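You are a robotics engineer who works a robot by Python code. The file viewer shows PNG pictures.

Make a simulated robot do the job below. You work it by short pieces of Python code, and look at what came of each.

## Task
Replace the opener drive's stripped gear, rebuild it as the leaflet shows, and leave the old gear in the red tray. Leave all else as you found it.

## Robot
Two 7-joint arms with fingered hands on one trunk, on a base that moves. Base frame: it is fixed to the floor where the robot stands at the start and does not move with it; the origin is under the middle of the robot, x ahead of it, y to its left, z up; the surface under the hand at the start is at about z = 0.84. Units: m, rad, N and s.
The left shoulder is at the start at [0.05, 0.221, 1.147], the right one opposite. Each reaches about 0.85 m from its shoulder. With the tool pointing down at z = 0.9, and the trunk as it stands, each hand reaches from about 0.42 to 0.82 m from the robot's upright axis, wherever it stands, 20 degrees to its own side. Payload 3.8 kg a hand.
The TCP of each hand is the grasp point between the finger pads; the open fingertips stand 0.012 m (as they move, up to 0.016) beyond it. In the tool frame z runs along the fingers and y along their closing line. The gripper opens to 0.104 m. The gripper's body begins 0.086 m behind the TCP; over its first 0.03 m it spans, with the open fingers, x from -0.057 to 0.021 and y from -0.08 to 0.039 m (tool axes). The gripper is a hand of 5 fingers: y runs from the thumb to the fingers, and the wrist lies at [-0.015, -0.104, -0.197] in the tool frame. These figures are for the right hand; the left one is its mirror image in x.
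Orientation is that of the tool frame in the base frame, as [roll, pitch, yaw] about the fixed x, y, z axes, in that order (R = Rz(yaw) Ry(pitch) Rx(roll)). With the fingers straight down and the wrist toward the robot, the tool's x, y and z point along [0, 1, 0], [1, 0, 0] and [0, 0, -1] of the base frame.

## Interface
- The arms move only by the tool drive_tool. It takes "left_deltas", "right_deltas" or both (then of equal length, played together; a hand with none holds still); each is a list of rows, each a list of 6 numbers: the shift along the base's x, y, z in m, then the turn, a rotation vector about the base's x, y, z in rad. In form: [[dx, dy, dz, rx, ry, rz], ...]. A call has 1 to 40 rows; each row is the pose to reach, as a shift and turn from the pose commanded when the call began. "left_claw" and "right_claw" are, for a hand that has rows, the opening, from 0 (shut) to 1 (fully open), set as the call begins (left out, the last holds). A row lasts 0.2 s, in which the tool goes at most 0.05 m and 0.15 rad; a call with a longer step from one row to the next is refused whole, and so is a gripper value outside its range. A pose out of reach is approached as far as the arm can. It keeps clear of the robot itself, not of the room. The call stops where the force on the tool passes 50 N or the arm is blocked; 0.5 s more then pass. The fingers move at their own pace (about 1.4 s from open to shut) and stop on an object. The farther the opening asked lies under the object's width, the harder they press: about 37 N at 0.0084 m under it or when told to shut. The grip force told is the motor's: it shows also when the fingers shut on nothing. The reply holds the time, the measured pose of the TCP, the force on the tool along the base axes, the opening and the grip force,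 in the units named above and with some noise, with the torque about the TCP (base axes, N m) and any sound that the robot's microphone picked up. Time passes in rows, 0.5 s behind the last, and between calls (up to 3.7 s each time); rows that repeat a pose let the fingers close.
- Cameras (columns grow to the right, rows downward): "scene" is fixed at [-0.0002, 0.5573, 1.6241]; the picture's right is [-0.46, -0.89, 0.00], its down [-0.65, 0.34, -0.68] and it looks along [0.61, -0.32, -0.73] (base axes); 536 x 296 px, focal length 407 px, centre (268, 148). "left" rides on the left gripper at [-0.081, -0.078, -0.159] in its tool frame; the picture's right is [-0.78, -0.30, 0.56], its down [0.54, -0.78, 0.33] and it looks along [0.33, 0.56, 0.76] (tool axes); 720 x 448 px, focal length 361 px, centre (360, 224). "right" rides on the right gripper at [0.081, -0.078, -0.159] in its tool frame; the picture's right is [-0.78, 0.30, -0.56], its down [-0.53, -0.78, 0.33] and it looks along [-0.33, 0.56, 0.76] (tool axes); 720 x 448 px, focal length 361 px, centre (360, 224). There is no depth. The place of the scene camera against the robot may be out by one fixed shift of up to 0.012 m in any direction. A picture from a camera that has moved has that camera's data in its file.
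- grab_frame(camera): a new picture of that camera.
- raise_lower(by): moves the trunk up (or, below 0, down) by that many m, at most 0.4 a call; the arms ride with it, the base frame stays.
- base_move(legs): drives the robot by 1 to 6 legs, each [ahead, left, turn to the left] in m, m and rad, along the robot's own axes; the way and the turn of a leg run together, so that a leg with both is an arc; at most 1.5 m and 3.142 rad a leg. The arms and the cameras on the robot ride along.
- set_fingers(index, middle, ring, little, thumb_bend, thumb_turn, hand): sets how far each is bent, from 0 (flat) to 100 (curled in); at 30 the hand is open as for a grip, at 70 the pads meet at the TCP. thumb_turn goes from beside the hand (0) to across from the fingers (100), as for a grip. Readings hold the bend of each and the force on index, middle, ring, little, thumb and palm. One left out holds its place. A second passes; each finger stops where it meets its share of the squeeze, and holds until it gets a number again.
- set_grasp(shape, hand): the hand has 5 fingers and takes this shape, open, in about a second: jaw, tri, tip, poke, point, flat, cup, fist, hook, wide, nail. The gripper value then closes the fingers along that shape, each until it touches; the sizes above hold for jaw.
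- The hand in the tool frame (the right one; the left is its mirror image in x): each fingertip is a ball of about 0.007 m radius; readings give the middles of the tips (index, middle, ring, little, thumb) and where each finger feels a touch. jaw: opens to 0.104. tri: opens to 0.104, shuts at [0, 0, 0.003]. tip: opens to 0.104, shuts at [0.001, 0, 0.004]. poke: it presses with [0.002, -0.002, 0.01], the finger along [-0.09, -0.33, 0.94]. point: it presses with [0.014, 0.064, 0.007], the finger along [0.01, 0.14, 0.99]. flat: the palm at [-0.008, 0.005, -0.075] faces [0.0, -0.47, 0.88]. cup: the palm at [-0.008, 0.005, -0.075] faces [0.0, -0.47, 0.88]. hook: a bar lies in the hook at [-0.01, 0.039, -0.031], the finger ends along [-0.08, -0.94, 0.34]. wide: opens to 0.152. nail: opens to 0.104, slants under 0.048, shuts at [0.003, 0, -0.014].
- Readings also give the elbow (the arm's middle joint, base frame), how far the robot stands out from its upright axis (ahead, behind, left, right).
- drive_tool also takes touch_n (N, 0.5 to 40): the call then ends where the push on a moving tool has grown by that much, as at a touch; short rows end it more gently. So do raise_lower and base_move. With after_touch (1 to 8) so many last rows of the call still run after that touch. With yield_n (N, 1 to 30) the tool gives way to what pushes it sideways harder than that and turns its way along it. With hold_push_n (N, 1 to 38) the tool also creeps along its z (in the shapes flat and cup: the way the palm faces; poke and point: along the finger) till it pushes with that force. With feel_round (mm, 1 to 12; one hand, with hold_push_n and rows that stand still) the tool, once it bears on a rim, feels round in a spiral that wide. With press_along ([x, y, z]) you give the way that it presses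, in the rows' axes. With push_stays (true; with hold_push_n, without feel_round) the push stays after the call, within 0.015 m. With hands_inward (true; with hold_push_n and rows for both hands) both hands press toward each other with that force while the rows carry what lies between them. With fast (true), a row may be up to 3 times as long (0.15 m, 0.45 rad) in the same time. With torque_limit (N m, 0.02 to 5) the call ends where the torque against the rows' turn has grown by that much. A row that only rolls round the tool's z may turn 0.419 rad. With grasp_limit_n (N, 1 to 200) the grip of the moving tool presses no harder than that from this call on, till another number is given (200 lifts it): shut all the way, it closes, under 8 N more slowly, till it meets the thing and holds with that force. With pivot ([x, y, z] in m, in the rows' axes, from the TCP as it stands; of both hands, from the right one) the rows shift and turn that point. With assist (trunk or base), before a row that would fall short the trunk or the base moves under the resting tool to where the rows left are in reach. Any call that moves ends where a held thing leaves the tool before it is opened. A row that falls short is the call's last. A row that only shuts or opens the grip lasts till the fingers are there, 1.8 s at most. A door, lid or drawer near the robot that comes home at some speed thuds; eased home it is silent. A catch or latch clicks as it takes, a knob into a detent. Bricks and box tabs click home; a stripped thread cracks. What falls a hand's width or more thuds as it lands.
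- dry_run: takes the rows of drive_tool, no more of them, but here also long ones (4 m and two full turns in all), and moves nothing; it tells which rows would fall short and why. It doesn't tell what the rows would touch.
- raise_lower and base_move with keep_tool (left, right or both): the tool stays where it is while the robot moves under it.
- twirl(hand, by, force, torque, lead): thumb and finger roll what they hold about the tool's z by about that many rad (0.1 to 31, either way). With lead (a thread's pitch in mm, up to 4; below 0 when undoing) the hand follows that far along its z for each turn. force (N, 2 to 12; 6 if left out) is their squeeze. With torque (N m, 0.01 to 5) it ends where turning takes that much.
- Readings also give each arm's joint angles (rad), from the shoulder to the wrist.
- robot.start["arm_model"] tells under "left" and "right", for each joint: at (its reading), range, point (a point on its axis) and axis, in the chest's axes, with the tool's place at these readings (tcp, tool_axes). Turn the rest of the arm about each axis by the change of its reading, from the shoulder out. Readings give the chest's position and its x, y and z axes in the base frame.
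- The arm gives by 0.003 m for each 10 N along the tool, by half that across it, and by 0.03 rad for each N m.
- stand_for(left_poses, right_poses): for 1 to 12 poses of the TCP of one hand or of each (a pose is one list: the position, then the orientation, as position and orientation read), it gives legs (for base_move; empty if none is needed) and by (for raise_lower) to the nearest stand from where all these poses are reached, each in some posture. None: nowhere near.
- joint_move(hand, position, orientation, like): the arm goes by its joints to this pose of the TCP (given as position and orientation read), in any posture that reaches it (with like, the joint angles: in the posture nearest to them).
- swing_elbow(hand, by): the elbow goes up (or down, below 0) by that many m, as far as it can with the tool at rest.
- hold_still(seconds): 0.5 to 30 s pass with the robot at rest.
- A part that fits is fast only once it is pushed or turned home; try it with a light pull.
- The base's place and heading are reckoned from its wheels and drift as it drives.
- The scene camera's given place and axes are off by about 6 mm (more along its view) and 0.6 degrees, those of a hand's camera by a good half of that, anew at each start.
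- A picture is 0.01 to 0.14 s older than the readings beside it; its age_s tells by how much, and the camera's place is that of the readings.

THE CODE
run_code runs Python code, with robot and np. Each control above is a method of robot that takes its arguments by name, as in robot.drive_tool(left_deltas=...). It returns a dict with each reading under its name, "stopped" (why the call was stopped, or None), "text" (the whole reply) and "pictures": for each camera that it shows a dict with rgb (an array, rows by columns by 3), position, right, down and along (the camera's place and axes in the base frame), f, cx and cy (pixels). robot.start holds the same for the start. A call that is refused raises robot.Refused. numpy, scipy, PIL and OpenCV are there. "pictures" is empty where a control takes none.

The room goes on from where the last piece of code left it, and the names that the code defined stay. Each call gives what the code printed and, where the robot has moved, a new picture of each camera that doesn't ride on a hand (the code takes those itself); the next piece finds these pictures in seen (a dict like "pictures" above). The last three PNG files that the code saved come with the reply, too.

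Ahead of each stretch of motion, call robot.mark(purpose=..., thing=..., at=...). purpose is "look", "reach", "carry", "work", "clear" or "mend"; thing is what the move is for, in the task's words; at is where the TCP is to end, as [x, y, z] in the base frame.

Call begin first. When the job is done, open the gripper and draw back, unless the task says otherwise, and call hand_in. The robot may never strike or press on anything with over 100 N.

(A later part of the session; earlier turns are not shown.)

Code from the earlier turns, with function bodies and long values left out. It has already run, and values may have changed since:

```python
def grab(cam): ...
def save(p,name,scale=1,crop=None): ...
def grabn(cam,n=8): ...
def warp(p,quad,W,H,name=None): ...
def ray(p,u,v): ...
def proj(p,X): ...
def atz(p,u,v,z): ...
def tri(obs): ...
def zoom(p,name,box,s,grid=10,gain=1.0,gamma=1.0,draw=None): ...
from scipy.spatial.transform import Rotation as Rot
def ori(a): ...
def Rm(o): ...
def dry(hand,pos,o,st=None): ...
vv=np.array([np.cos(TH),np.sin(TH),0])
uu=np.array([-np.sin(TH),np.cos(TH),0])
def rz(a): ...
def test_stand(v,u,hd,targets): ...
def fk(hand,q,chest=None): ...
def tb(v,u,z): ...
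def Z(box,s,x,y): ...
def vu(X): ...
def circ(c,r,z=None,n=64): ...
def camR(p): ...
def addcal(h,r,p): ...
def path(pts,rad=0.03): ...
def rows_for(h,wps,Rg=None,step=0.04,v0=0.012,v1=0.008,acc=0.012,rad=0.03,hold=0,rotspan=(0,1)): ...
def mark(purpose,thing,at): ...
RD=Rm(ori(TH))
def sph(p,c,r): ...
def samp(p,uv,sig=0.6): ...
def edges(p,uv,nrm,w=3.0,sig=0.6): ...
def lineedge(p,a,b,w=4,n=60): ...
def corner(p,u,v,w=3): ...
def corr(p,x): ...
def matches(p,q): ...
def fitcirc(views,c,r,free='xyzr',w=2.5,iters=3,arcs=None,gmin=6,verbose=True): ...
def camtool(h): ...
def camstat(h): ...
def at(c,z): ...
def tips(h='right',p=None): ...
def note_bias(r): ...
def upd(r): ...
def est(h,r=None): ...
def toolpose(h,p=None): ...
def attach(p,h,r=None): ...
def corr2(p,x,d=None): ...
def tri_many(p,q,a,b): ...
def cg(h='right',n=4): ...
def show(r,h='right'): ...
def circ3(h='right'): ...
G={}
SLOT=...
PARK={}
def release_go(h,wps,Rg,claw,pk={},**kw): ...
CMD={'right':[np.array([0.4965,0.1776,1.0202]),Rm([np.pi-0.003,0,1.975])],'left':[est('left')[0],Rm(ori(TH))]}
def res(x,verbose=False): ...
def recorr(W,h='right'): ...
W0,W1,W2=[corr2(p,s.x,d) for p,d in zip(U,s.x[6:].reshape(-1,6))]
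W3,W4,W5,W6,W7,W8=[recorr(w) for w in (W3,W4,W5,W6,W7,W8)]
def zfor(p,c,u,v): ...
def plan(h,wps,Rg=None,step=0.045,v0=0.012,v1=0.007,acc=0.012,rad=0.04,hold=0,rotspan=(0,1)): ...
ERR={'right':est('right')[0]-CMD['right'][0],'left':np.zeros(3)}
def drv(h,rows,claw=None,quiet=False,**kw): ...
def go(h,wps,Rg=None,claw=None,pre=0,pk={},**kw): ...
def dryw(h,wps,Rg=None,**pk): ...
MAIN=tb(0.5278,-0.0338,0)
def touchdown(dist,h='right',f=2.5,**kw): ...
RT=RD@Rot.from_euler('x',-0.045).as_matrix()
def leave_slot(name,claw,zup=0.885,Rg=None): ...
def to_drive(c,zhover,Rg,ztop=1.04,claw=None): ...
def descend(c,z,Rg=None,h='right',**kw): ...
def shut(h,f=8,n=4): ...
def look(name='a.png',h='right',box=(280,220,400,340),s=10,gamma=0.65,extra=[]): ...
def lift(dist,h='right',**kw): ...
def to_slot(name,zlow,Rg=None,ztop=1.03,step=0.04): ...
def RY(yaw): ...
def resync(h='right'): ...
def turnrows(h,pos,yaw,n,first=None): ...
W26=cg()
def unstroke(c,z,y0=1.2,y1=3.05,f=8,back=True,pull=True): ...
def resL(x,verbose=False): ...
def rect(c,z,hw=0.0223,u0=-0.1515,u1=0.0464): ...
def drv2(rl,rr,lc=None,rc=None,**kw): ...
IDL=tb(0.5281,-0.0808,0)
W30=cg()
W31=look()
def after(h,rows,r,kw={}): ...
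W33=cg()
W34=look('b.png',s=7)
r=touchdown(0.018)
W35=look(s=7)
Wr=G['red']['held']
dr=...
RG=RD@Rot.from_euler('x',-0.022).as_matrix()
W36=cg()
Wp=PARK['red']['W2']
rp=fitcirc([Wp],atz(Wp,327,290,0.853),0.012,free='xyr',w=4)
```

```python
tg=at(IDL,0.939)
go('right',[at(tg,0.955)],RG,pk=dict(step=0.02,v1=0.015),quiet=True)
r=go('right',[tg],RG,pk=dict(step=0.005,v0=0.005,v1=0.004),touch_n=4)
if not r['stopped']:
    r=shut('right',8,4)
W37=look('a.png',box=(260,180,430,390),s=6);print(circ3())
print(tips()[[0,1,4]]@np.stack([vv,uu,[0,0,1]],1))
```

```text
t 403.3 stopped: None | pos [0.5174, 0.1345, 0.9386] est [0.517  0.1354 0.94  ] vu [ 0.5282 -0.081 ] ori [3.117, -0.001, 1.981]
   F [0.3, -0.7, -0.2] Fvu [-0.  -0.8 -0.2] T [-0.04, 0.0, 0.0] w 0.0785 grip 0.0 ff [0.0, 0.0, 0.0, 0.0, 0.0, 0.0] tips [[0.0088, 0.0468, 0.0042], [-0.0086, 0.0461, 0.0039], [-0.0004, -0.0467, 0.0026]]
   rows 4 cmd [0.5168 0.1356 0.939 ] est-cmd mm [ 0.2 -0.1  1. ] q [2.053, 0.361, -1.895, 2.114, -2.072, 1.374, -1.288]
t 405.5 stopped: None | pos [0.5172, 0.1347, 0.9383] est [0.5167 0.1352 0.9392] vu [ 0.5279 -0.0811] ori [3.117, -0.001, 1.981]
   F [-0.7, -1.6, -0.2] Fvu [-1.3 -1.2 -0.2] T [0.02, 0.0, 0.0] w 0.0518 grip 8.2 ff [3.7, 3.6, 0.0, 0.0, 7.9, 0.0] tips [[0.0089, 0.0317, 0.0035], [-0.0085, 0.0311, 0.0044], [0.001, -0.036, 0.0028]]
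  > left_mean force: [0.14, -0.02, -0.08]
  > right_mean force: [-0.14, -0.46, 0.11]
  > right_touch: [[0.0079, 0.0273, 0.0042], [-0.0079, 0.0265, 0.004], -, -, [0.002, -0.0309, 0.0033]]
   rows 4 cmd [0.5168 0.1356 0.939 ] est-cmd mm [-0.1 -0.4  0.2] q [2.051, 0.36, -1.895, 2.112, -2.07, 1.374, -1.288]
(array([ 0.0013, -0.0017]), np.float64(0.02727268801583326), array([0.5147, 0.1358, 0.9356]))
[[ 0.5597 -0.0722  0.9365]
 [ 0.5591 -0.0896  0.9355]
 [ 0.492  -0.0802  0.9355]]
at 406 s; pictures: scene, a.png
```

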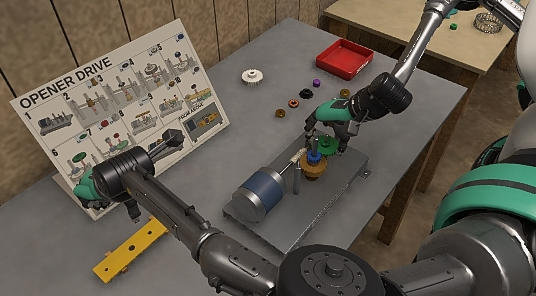

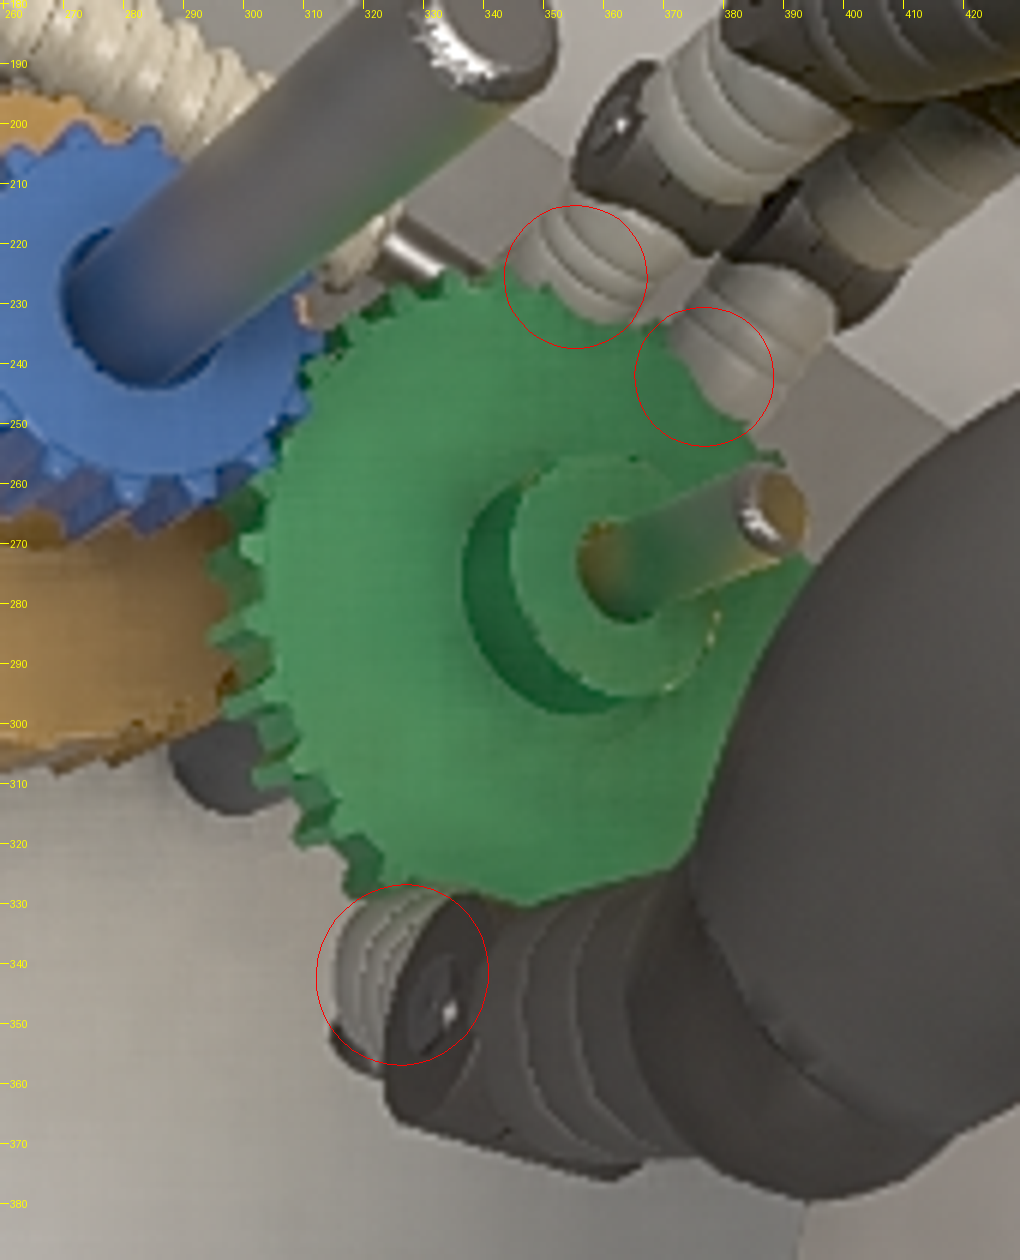

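```python
G['green']=dict(p=est('right')[0],W=W37)
SLOT['green']=tb(0.638,-0.2686,0)
mark('carry','green gear',at(SLOT['green'],0.86))
r=lift(0.064)
G['green']['held']=look('b.png',box=(240,180,430,390),s=5)
assert r['right_finger forces'][4]>3 and r['right_width']>0.045
to_slot('green',0.874,ztop=1.005,step=0.035)
W38=look('a.png',box=(240,180,430,390),s=5,extra=[(circ(rp,rp[3]),(255,255,0))])
```

```text
t 407.4 stopped: None | pos [0.5178, 0.1356, 1.0019] est [0.5177 0.1357 1.0033] vu [ 0.529  -0.0811] ori [3.117, 0.001, 1.981]
   F [-0.1, 0.7, -0.8] Fvu [ 0.2  0.7 -0.8] T [0.0, 0.0, 0.02] w 0.0515 grip 8.2 ff [3.8, 3.6, 0.1, 0.0, 7.1, 0.0] tips [[0.0089, 0.0317, 0.0035], [-0.0085, 0.0311, 0.0044], [0.001, -0.036, 0.0028]]
  > right_touch: [[0.0079, 0.0272, 0.0039], [-0.0078, 0.0274, 0.0044], -, -, [0.0019, -0.0315, 0.0032]]
   rows 7 cmd [0.5168 0.1356 1.003 ] est-cmd mm [0.9 0.1 0.3] q [2.142, 0.398, -1.78, 2.1, -1.918, 1.428, -1.393]
t 410.0 stopped: None | pos [0.6906, 0.0086, 0.873] est [0.6915 0.008  0.8739] vu [ 0.6378 -0.2673] ori [3.117, -0.001, 1.981]
   F [0.9, -0.5, -0.6] Fvu [ 0.6 -0.8 -0.6] T [0.0, 0.01, -0.01] w 0.0515 grip 7.8 ff [3.9, 3.4, 0.1, 0.0, 7.0, 0.1] tips [[0.0089, 0.0317, 0.0035], [-0.0085, 0.0311, 0.0044], [0.001, -0.036, 0.0028]]
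  > right_touch: [[0.0082, 0.0263, 0.0039], [-0.0084, 0.028, 0.0045], -, -, [0.0008, -0.0298, 0.0031]]
   rows 11 cmd [0.6922 0.0069 0.874 ] est-cmd mm [-0.7  1.1 -0.1] q [1.918, 0.88, -2.047, 1.99, -2.283, 1.0, -1.74]
at 410 s; pictures: scene, b.png, a.png
```

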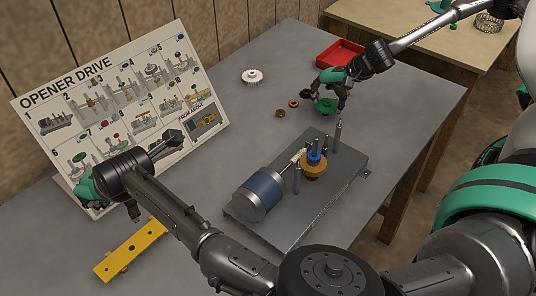

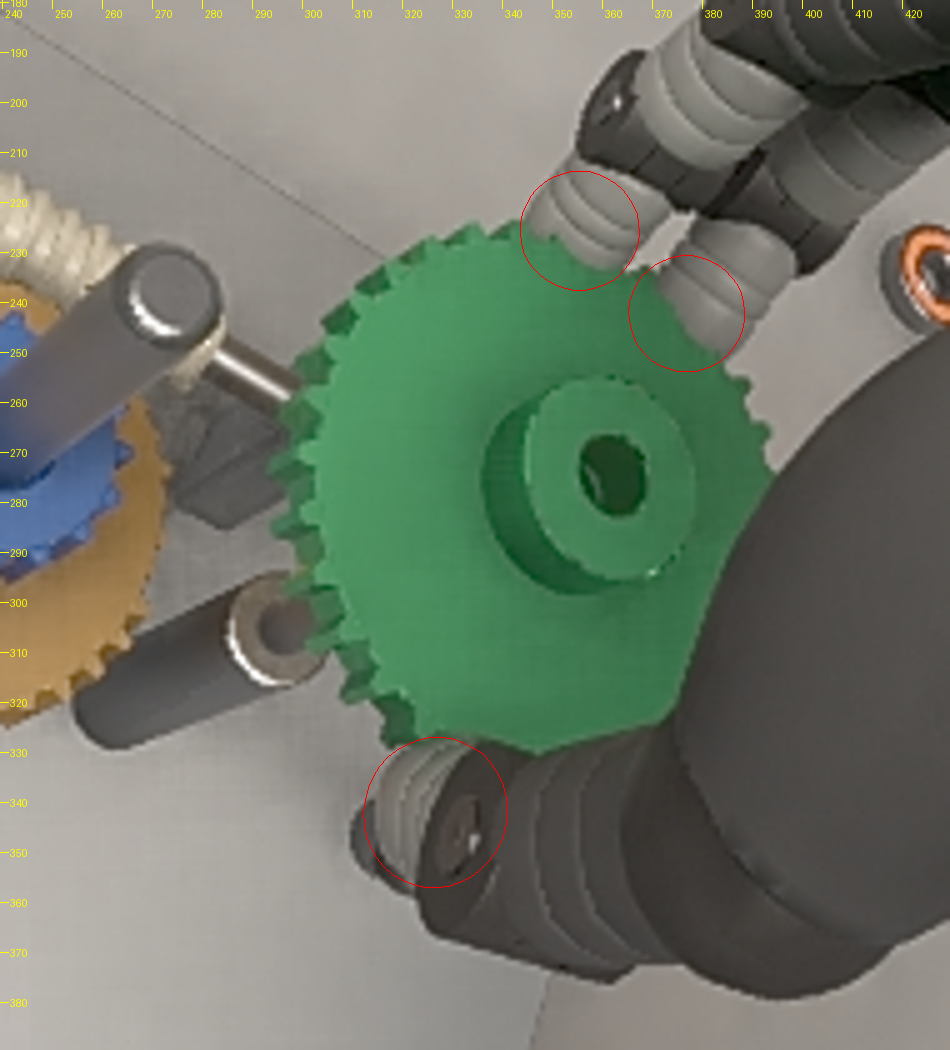

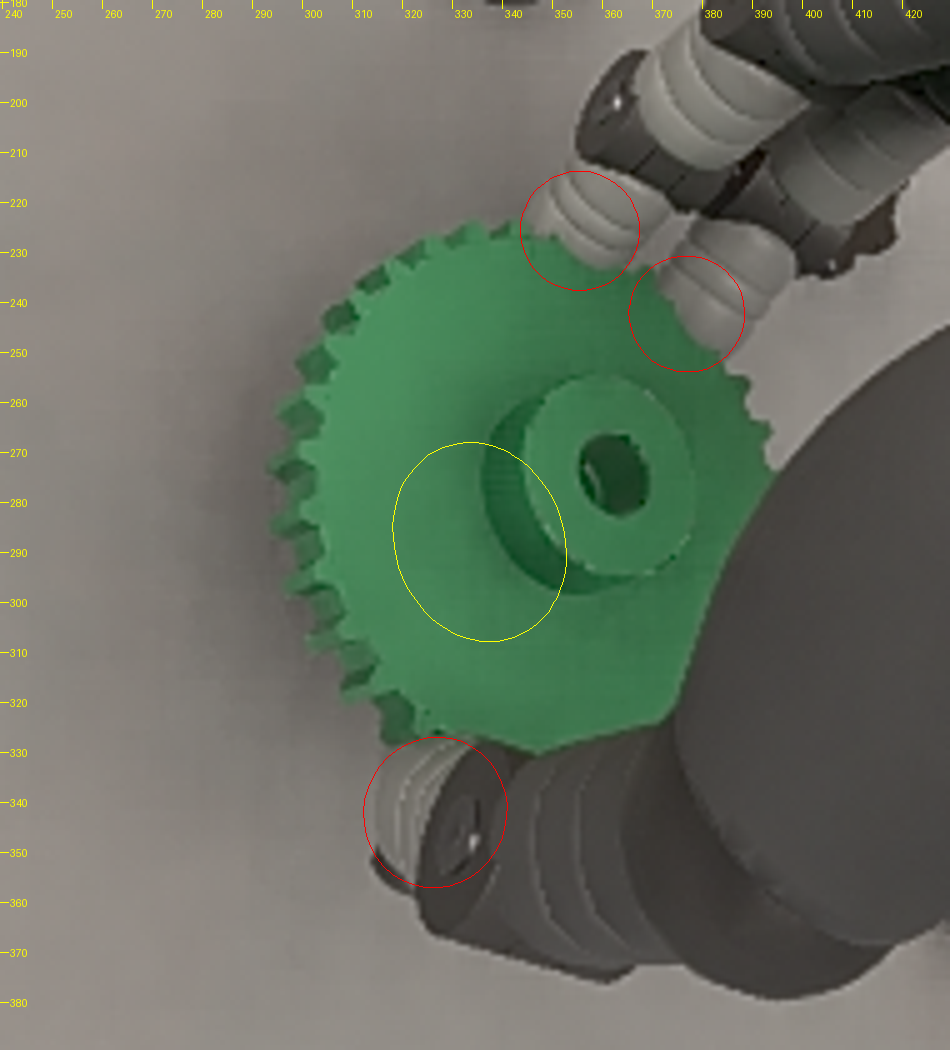

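```python
r=touchdown(0.02,f=2.0)
W39=cg()
PARK['green']=dict(p=est('right')[0],W=W39,cmd=CMD['right'][0])
assert r['stopped']
PARK['green']['W2']=leave_slot('green gear',0.70,zup=0.895)
zoom(PARK['green']['W2'],'b.png',(240,180,430,390),5,gamma=0.7)
mark('reach','blue pinion',at(MAIN,0.9415))
to_drive(MAIN,1.0,RT,ztop=1.035,claw=0.45)
W40=cg()
dr=[(circ(MAIN,0.0168,0.9425),(255,0,0)),(circ(MAIN,0.0168,0.9325),(0,255,255)),(circ(MAIN,0.0045,0.9975),(255,0,0)),(circ(MAIN,0.0155,0.92),(255,255,255)),(circ(MAIN,0.0305,0.92),(255,255,255)),(circ(MAIN,0.0305,0.906),(255,255,255))]
zoom(W40,'a.png',(230,210,400,370),8,gamma=0.75,draw=dr)
```

```text
t 411.6 stopped: stopped in row 5 (right hand): the force on the tool changed by as much as was asked; the commanded pose now lies on the row's line, as far along as the tool got | pos [0.6933, 0.0052, 0.8578] est [0.6925 0.0057 0.8583] vu [ 0.6379 -0.2698] ori [3.117, -0.001, 1.981]
   F [-0.3, 0.4, 0.4] Fvu [-0.1  0.5  0.4] T [0.01, 0.0, 0.0] w 0.0512 grip 7.7 ff [4.3, 3.4, 0.0, 0.0, 6.9, 0.0] tips [[0.0089, 0.0334, 0.0041], [-0.0089, 0.0328, 0.0048], [-0.0004, -0.035, 0.0033]]
  > right_touch: [[0.0078, 0.0281, 0.0038], [-0.0079, 0.0268, 0.0039], -, -, [0.0008, -0.031, 0.003]]
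  > stopped in row 5 (right hand): the force on the tool changed by as much as was asked; the commanded pose now lies on the row's line, as far along as the tool got
   rows 5 cmd [0.6922 0.0069 0.8583] est-cmd mm [ 0.3 -1.1  0. ] q [1.885, 0.876, -2.056, 1.976, -2.321, 0.983, -1.721]
t 416.3 stopped: None | pos [0.4981, 0.1788, 0.9981] est [0.4979 0.1789 0.9985] vu [ 0.528  -0.0335] ori [3.098, -0.002, 1.985]
   F [0.7, -0.6, 0.8] Fvu [ 0.4 -0.8  0.8] T [0.0, -0.02, -0.02] w 0.0463 grip 0.0 ff [0.0, 0.0, 0.0, 0.0, 0.0, 0.0] tips [[0.0091, 0.0305, 0.0032], [-0.0089, 0.0307, 0.0048], [0.0007, -0.0317, 0.0032]]
   rows 11 cmd [0.4978 0.1786 1.    ] est-cmd mm [ 0.   0.3 -1.5] q [2.122, 0.232, -1.768, 1.984, -1.925, 1.443, -1.342]
at 416 s; pictures: scene, b.png, a.png
```

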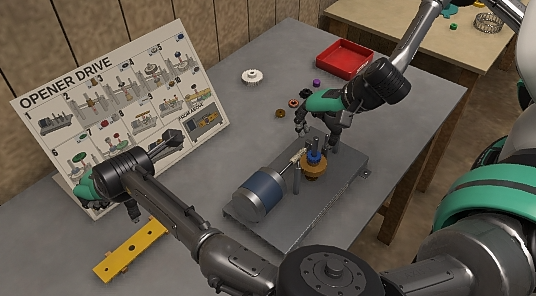

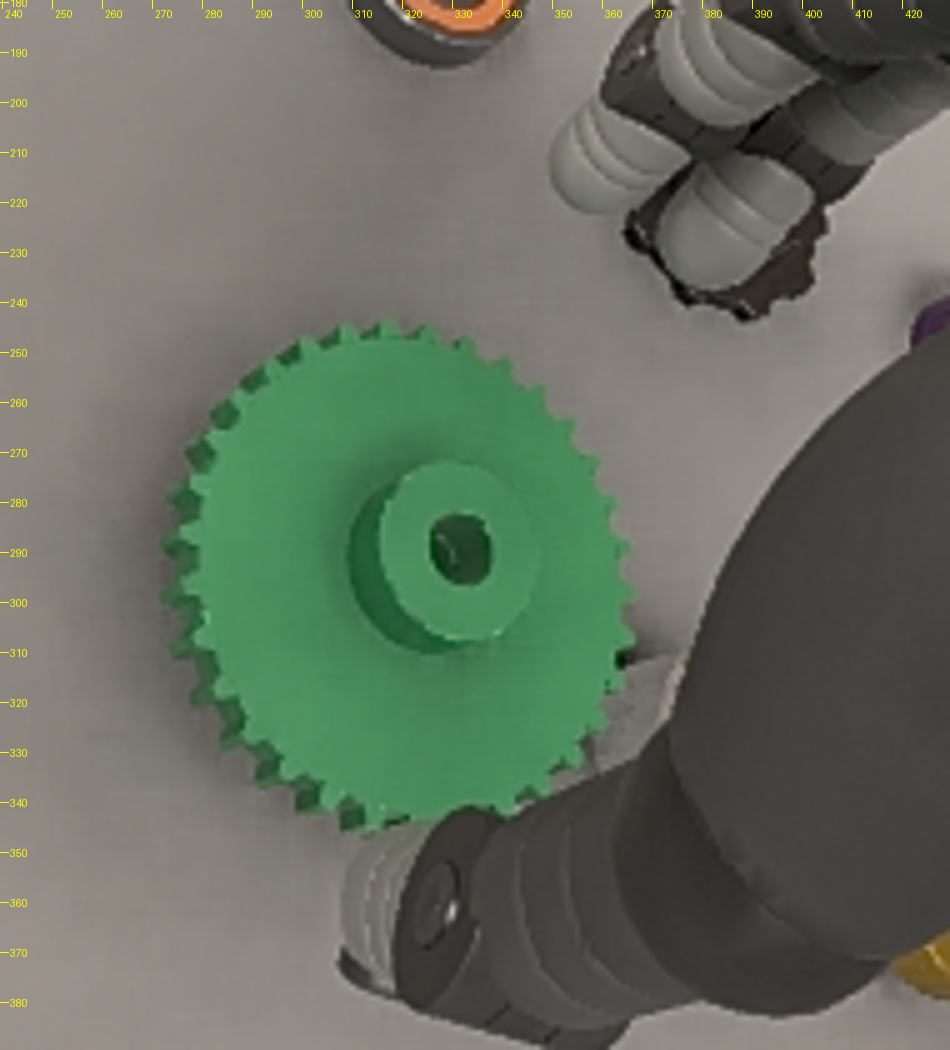

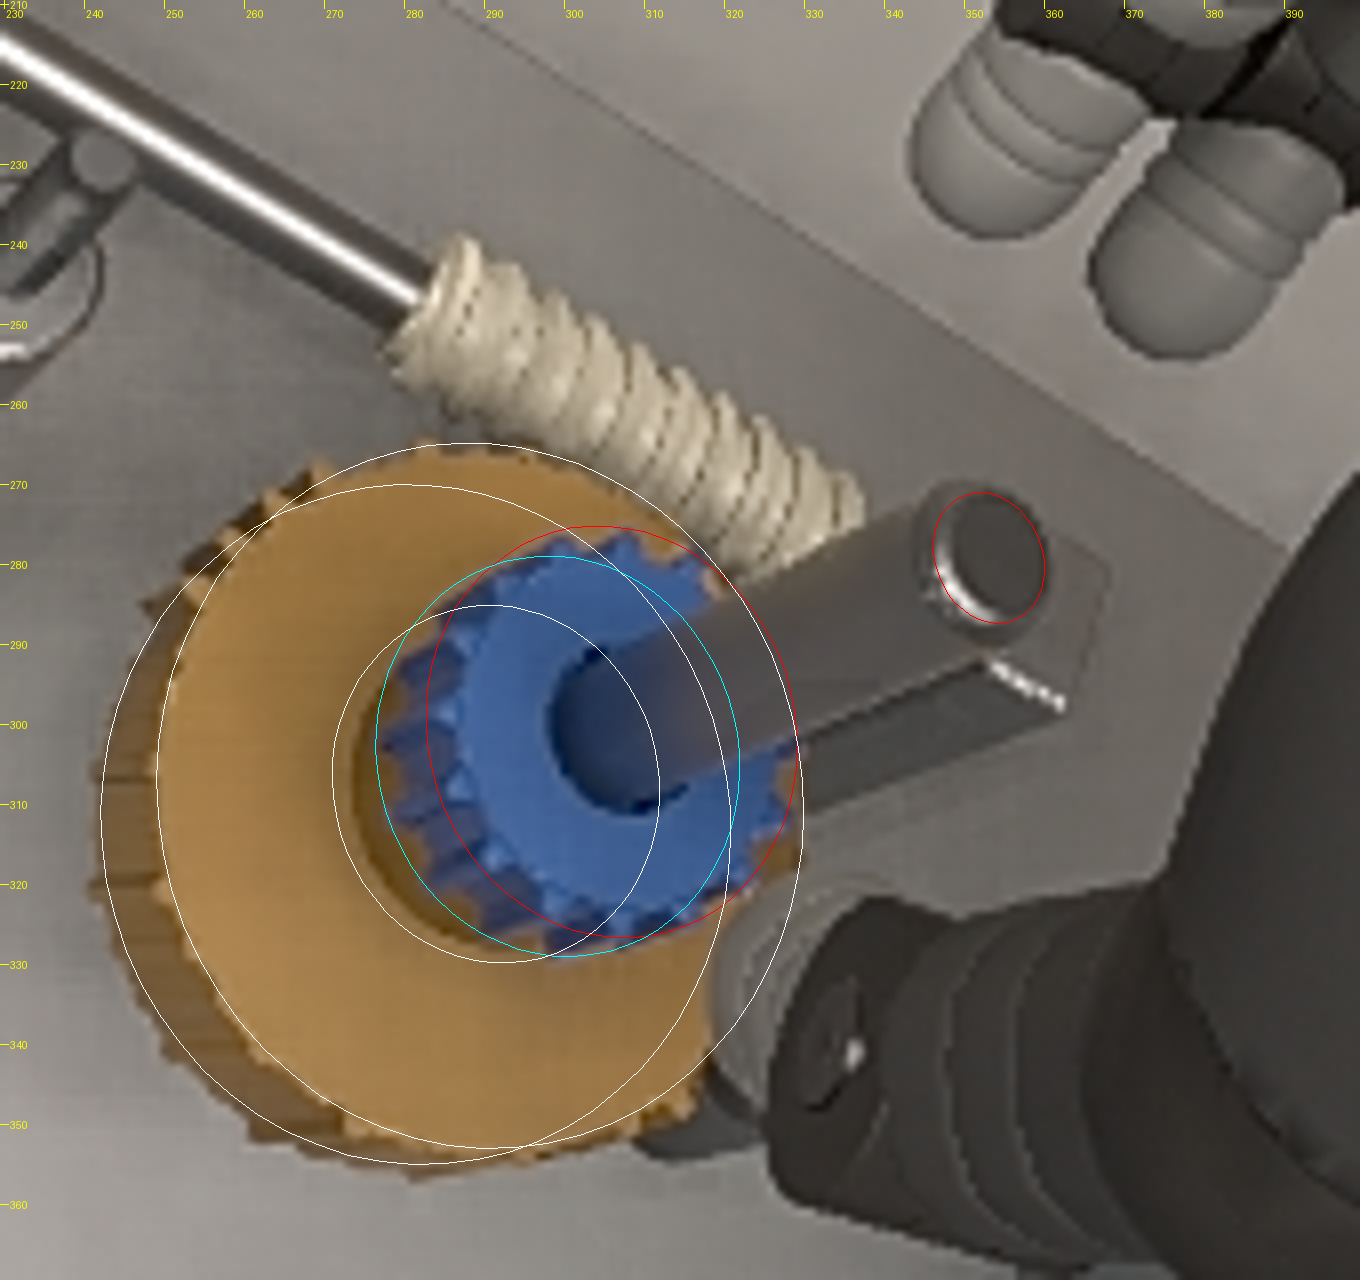

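```python
def descend_g(c,z,Rg=None,guard=0.014,**kw):
    tg=at(c,z)-ERR['right']*np.array([0.5,0.5,1])-np.array([0,0,0.0007])
    go('right',[at(tg,tg[2]+guard)],Rg,pk=dict(step=0.022,v1=0.014),quiet=True,**kw)
    return go('right',[tg],Rg,pk=dict(step=0.005,v0=0.005,v1=0.004),touch_n=4)
r=descend_g(MAIN,0.9425)
assert not r['stopped']
r=shut('right',7,4)
W41=look('b.png',s=7);print(circ3())
G['blue']=dict(p=est('right')[0],W=W41)
assert min(r['right_finger forces'][0],r['right_finger forces'][4])>1.5
SLOT['blue']=tb(0.55,-0.33,0)
mark('carry','blue pinion',at(SLOT['blue'],0.854))
r=lift(0.085)
G['blue']['held']=look('a.png',box=(230,220,400,370),s=7)
```

```text
t 418.3 stopped: None | pos [0.4979, 0.1793, 0.9443] est [0.4974 0.1791 0.9426] vu [ 0.5276 -0.0331] ori [3.099, -0.001, 1.985]
   F [-0.3, 0.1, -0.7] Fvu [-0.2  0.2 -0.7] T [-0.02, 0.02, -0.02] w 0.0463 grip 0.0 ff [0.0, 0.1, 0.0, 0.0, 0.0, 0.0] tips [[0.0091, 0.0305, 0.0032], [-0.0089, 0.0307, 0.0048], [0.0007, -0.0317, 0.0032]]
   rows 3 cmd [0.4978 0.1784 0.9433] est-cmd mm [-0.4  0.7 -0.7] q [2.07, 0.194, -1.873, 1.995, -2.025, 1.386, -1.251]
t 420.4 stopped: None | pos [0.4983, 0.1792, 0.944] est [0.4977 0.1793 0.9427] vu [ 0.5279 -0.0331] ori [3.102, -0.002, 1.987]
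   F [1.0, 0.7, 0.1] Fvu [1.2 0.2 0.1] T [-0.02, 0.04, -0.01] w 0.0213 grip 6.0 ff [3.3, 2.5, 0.0, 0.0, 5.2, 0.0] tips [[0.0087, 0.0165, 0.0039], [-0.0089, 0.0173, 0.0045], [-0.001, -0.0219, 0.0037]]
  > left_mean force: [0.01, 0.09, 0.03]
  > right_mean force: [0.37, 0.18, 0.05]
  > right_touch: [[0.0068, 0.011, 0.0041], [-0.0069, 0.0117, 0.0039], -, -, [0.0002, -0.0161, 0.0023]]
   rows 4 cmd [0.4978 0.1784 0.9433] est-cmd mm [-0.1  0.8 -0.6] q [2.07, 0.194, -1.873, 1.995, -2.026, 1.386, -1.251]
(array([-0.0009, -0.0015]), np.float64(0.01340905308756335), array([0.4968, 0.1779, 0.9386]))
t 422.7 stopped: None | pos [0.4982, 0.18, 1.0268] est [0.4979 0.18   1.0268] vu [ 0.5284 -0.0325] ori [3.1, -0.002, 1.986]
   F [-0.1, 0.0, -0.4] Fvu [-0.1  0.  -0.4] T [0.02, 0.0, -0.02] w 0.0211 grip 6.8 ff [3.6, 2.8, 0.0, 0.0, 6.7, 0.0] tips [[0.0087, 0.0165, 0.0039], [-0.0089, 0.0173, 0.0045], [0.0001, -0.0204, 0.0032]]
  > right_touch: [[0.0069, 0.0126, 0.0046], [-0.0078, 0.0123, 0.0036], -, -, [-0.0007, -0.0155, 0.0025]]
   rows 9 cmd [0.4978 0.1784 1.0283] est-cmd mm [ 0.1  1.6 -1.5] q [2.18, 0.239, -1.724, 1.963, -1.85, 1.463, -1.389]
at 423 s; pictures: scene, b.png, a.png
```

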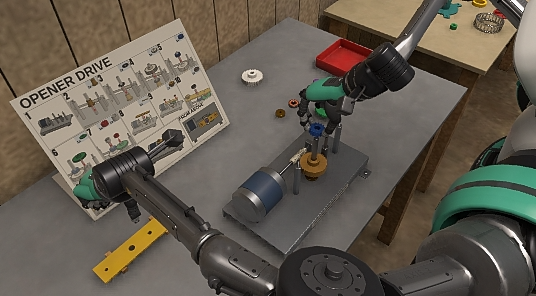

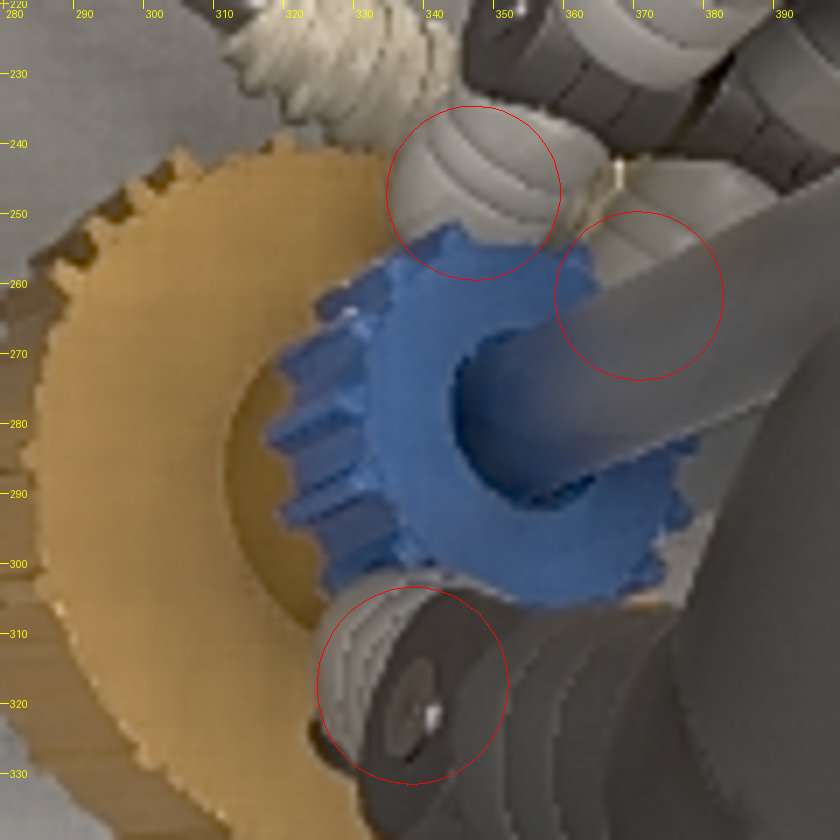

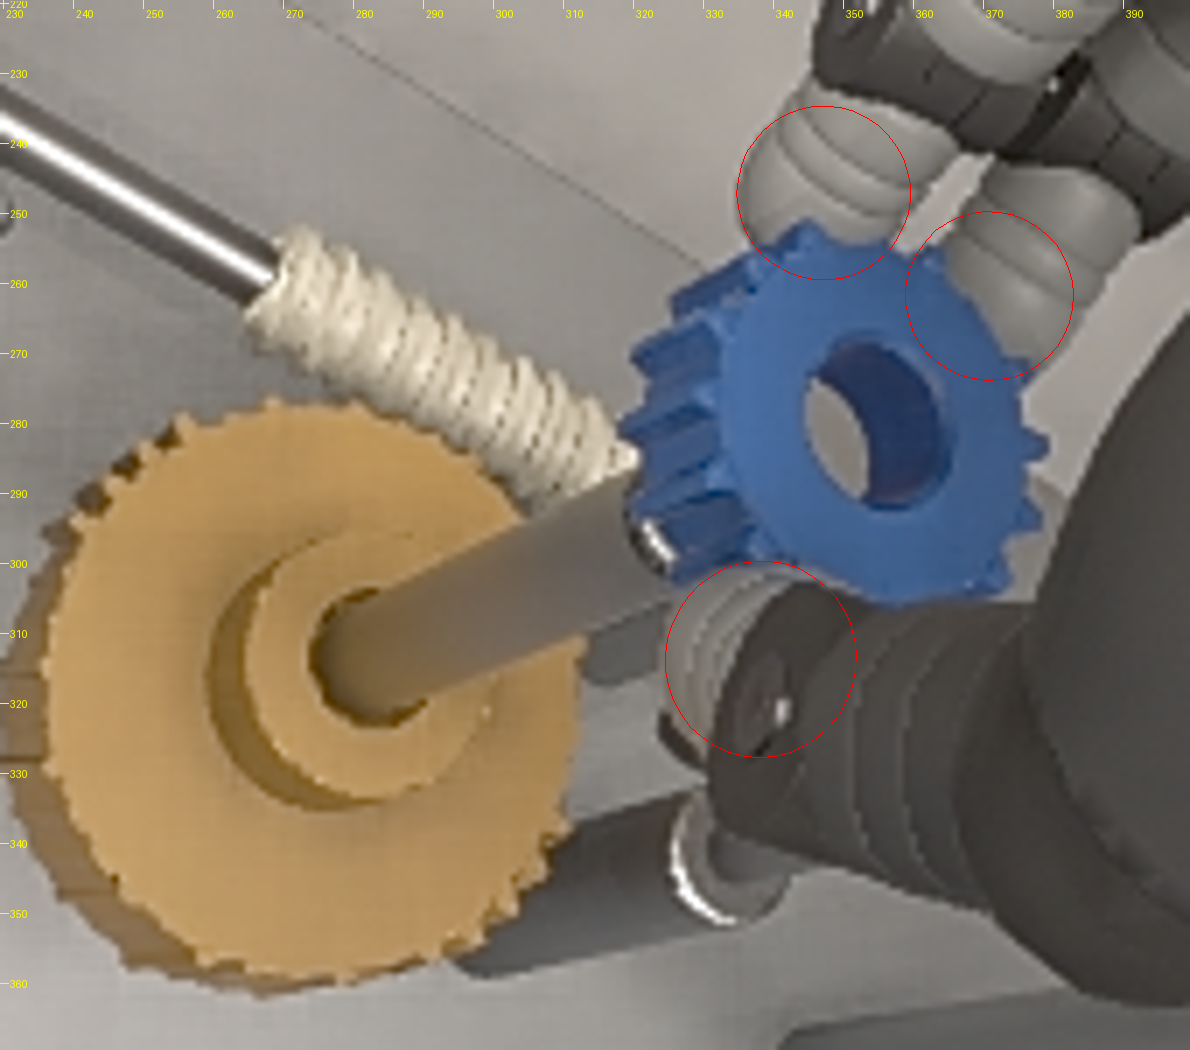

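```python
to_slot('blue',0.865,ztop=1.026,step=0.04)
r=touchdown(0.018)
W42=cg()
PARK['blue']=dict(p=est('right')[0],W=W42,cmd=CMD['right'][0])
assert r['stopped']
PARK['blue']['W2']=leave_slot('blue pinion',0.42)
zoom(PARK['blue']['W2'],'b.png',(240,180,430,390),5,gamma=0.7)
mark('reach','stripped gear',at(MAIN,0.934))
to_drive(MAIN,0.99,RT,ztop=1.035)
W43=cg()
h1=fitcirc([W43],at(MAIN,0.9325),0.0135,free='zr',w=3,arcs=[[(-100,100)]],gmin=3)
h2=fitcirc([W43],at(MAIN,0.921),h1[3],free='z',w=3,arcs=[[(-70,70)]],gmin=3)
dr=[(circ(h1,h1[3]),(255,0,0)),(circ(h2,h2[3]),(0,255,255)),(circ(MAIN,0.0045,0.9975),(255,0,0)),(circ(MAIN,0.0305,0.92),(255,255,255)),(circ(MAIN,0.0305,0.905),(255,255,255))]
zoom(W43,'a.png',(230,210,400,370),8,gamma=0.75,draw=dr)
```

```text
t 425.7 stopped: None | pos [0.6361, -0.0821, 0.865] est [ 0.6375 -0.0818  0.864 ] vu [ 0.5526 -0.3282] ori [3.1, -0.002, 1.986]
   F [0.5, -0.3, 0.0] Fvu [ 0.3 -0.5  0. ] T [0.01, -0.01, -0.01] w 0.0204 grip 7.2 ff [3.3, 3.0, 0.1, 0.1, 6.2, 0.1] tips [[0.0087, 0.0165, 0.0039], [-0.0089, 0.0173, 0.0045], [0.0001, -0.0204, 0.0032]]
  > right_touch: [[0.0067, 0.0118, 0.0041], [-0.0081, 0.0117, 0.0033], -, -, [-0.0017, -0.0163, 0.0031]]
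   rows 13 cmd [ 0.6358 -0.0844  0.865 ] est-cmd mm [ 1.7  2.6 -1. ] q [1.979, 1.264, -2.166, 2.33, -2.459, 1.019, -1.773]
t 427.3 stopped: stopped in row 5 (right hand): the force on the tool changed by as much as was asked; the commanded pose now lies on the row's line, as far along as the tool got | pos [0.6353, -0.0848, 0.8534] est [ 0.6361 -0.0836  0.8525] vu [ 0.5506 -0.3294] ori [3.1, -0.002, 1.986]
   F [-0.3, -1.1, 1.4] Fvu [-0.7 -0.9  1.4] T [-0.02, 0.01, 0.04] w 0.0207 grip 6.9 ff [3.4, 4.0, 0.0, 0.0, 8.0, 0.0] tips [[0.0087, 0.0165, 0.0039], [-0.0077, 0.0165, 0.0037], [-0.0009, -0.0216, 0.0025]]
  > right_touch: [[0.0071, 0.0101, 0.0031], [-0.0068, 0.0123, 0.0022], -, -, [-0.0004, -0.0166, 0.0051]]
  > stopped in row 5 (right hand): the force on the tool changed by as much as was asked; the commanded pose now lies on the row's line, as far along as the tool got
   rows 5 cmd [ 0.6358 -0.0844  0.8525] est-cmd mm [0.3 0.8 0. ] q [1.946, 1.258, -2.173, 2.32, -2.499, 1.004, -1.749]
t 432.4 stopped: None | pos [0.4996, 0.1814, 0.9929] est [0.4994 0.1814 0.9909] vu [ 0.5303 -0.0319] ori [3.097, -0.001, 1.985]
   F [0.2, 0.9, 0.2] Fvu [0.5 0.7 0.2] T [0.01, 0.03, 0.02] w 0.0445 grip 0.0 ff [0.1, 0.0, 0.1, 0.0, 0.0, 0.0] tips [[0.0087, 0.0282, 0.0047], [-0.0091, 0.029, 0.0042], [0.0004, -0.0305, 0.0032]]
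   rows 12 cmd [0.4978 0.1786 0.99  ] est-cmd mm [1.6 2.8 0.9] q [2.147, 0.22, -1.796, 1.983, -1.916, 1.417, -1.326]
circle [0.4978 0.1786 0.9284 0.0138] vu [ 0.5278 -0.0338  0.9284] med 0.51 n 67
circle [0.4978 0.1786 0.9174 0.0138] vu [ 0.5278 -0.0338  0.9174] med 0.4 n 47
at 432 s; pictures: scene, b.png, a.png
```

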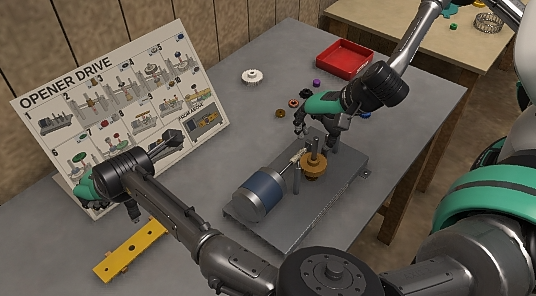

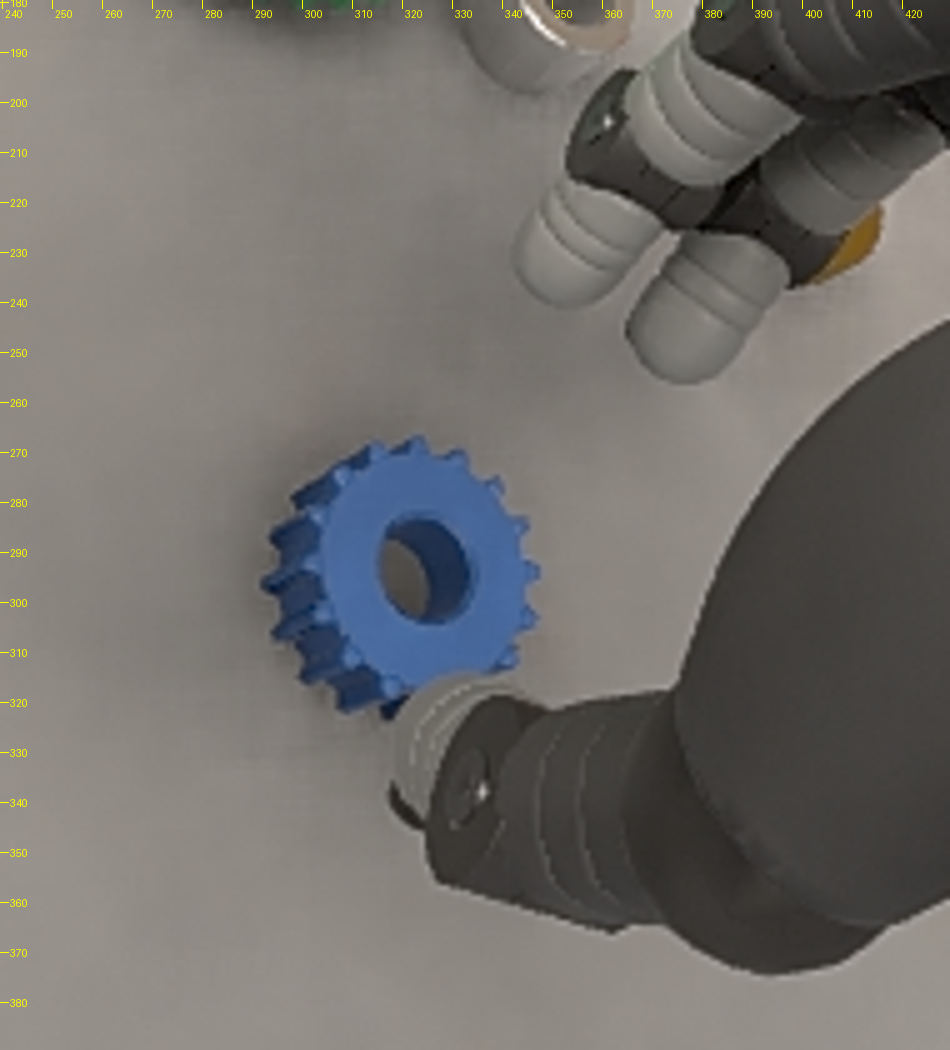

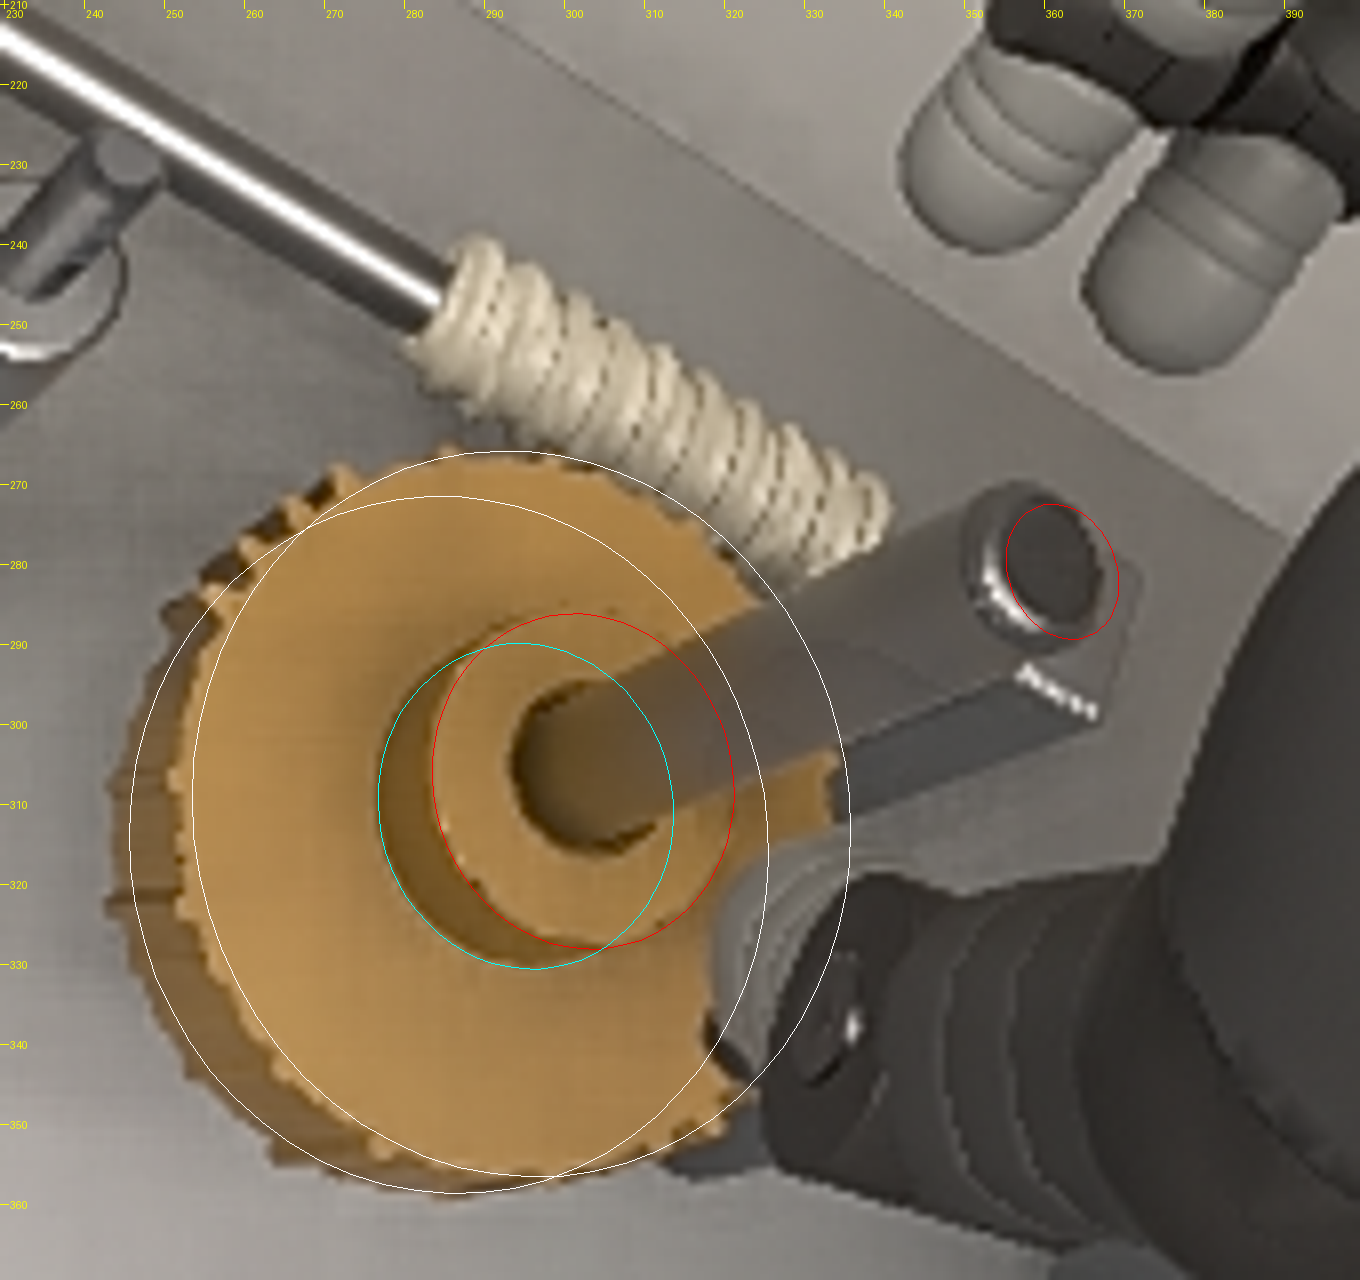

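```python
Wb=G['blue']['held']
a=fitcirc([Wb],at(MAIN,0.9325),0.0135,free='xyr',w=3,gmin=3,arcs=[[(-110,110)]])
fitcirc([Wb],at(a,0.921),a[3],free='z',w=3,arcs=[[(-70,70)]],gmin=3)
fitcirc([W41,W31,W33,W30],at(MAIN,0.921),0.0136,free='z',w=3,arcs=[[(-30,30)]]*4,gmin=3)
fitcirc([W41,W31,W33,W30,Wb],at(MAIN,0.921),0.0136,free='zr',w=3,arcs=[[(-40,40)]]*5,gmin=3)
# new gear from earlier views
Wn=PARK['bearing']['W2']
zoom(Wn,'a.png',(350,90,440,175),12,gamma=1.3)
zoom(W5,'b.png',(240,0,350,75),10,gamma=1.3)
```

```text
circle [0.4962 0.1782 0.9325 0.0136] vu [ 0.5262 -0.0335  0.9325] med 0.19 n 72
circle [0.4962 0.1782 0.9211 0.0136] vu [ 0.5262 -0.0335  0.9211] med 0.1 n 47
circle [0.4978 0.1786 0.9186 0.0136] vu [ 0.5278 -0.0338  0.9186] med 0.4 n 80
circle [0.4978 0.1786 0.9201 0.0143] vu [ 0.5278 -0.0338  0.9201] med 0.3 n 135
at 432 s; pictures: a.png, b.png
```

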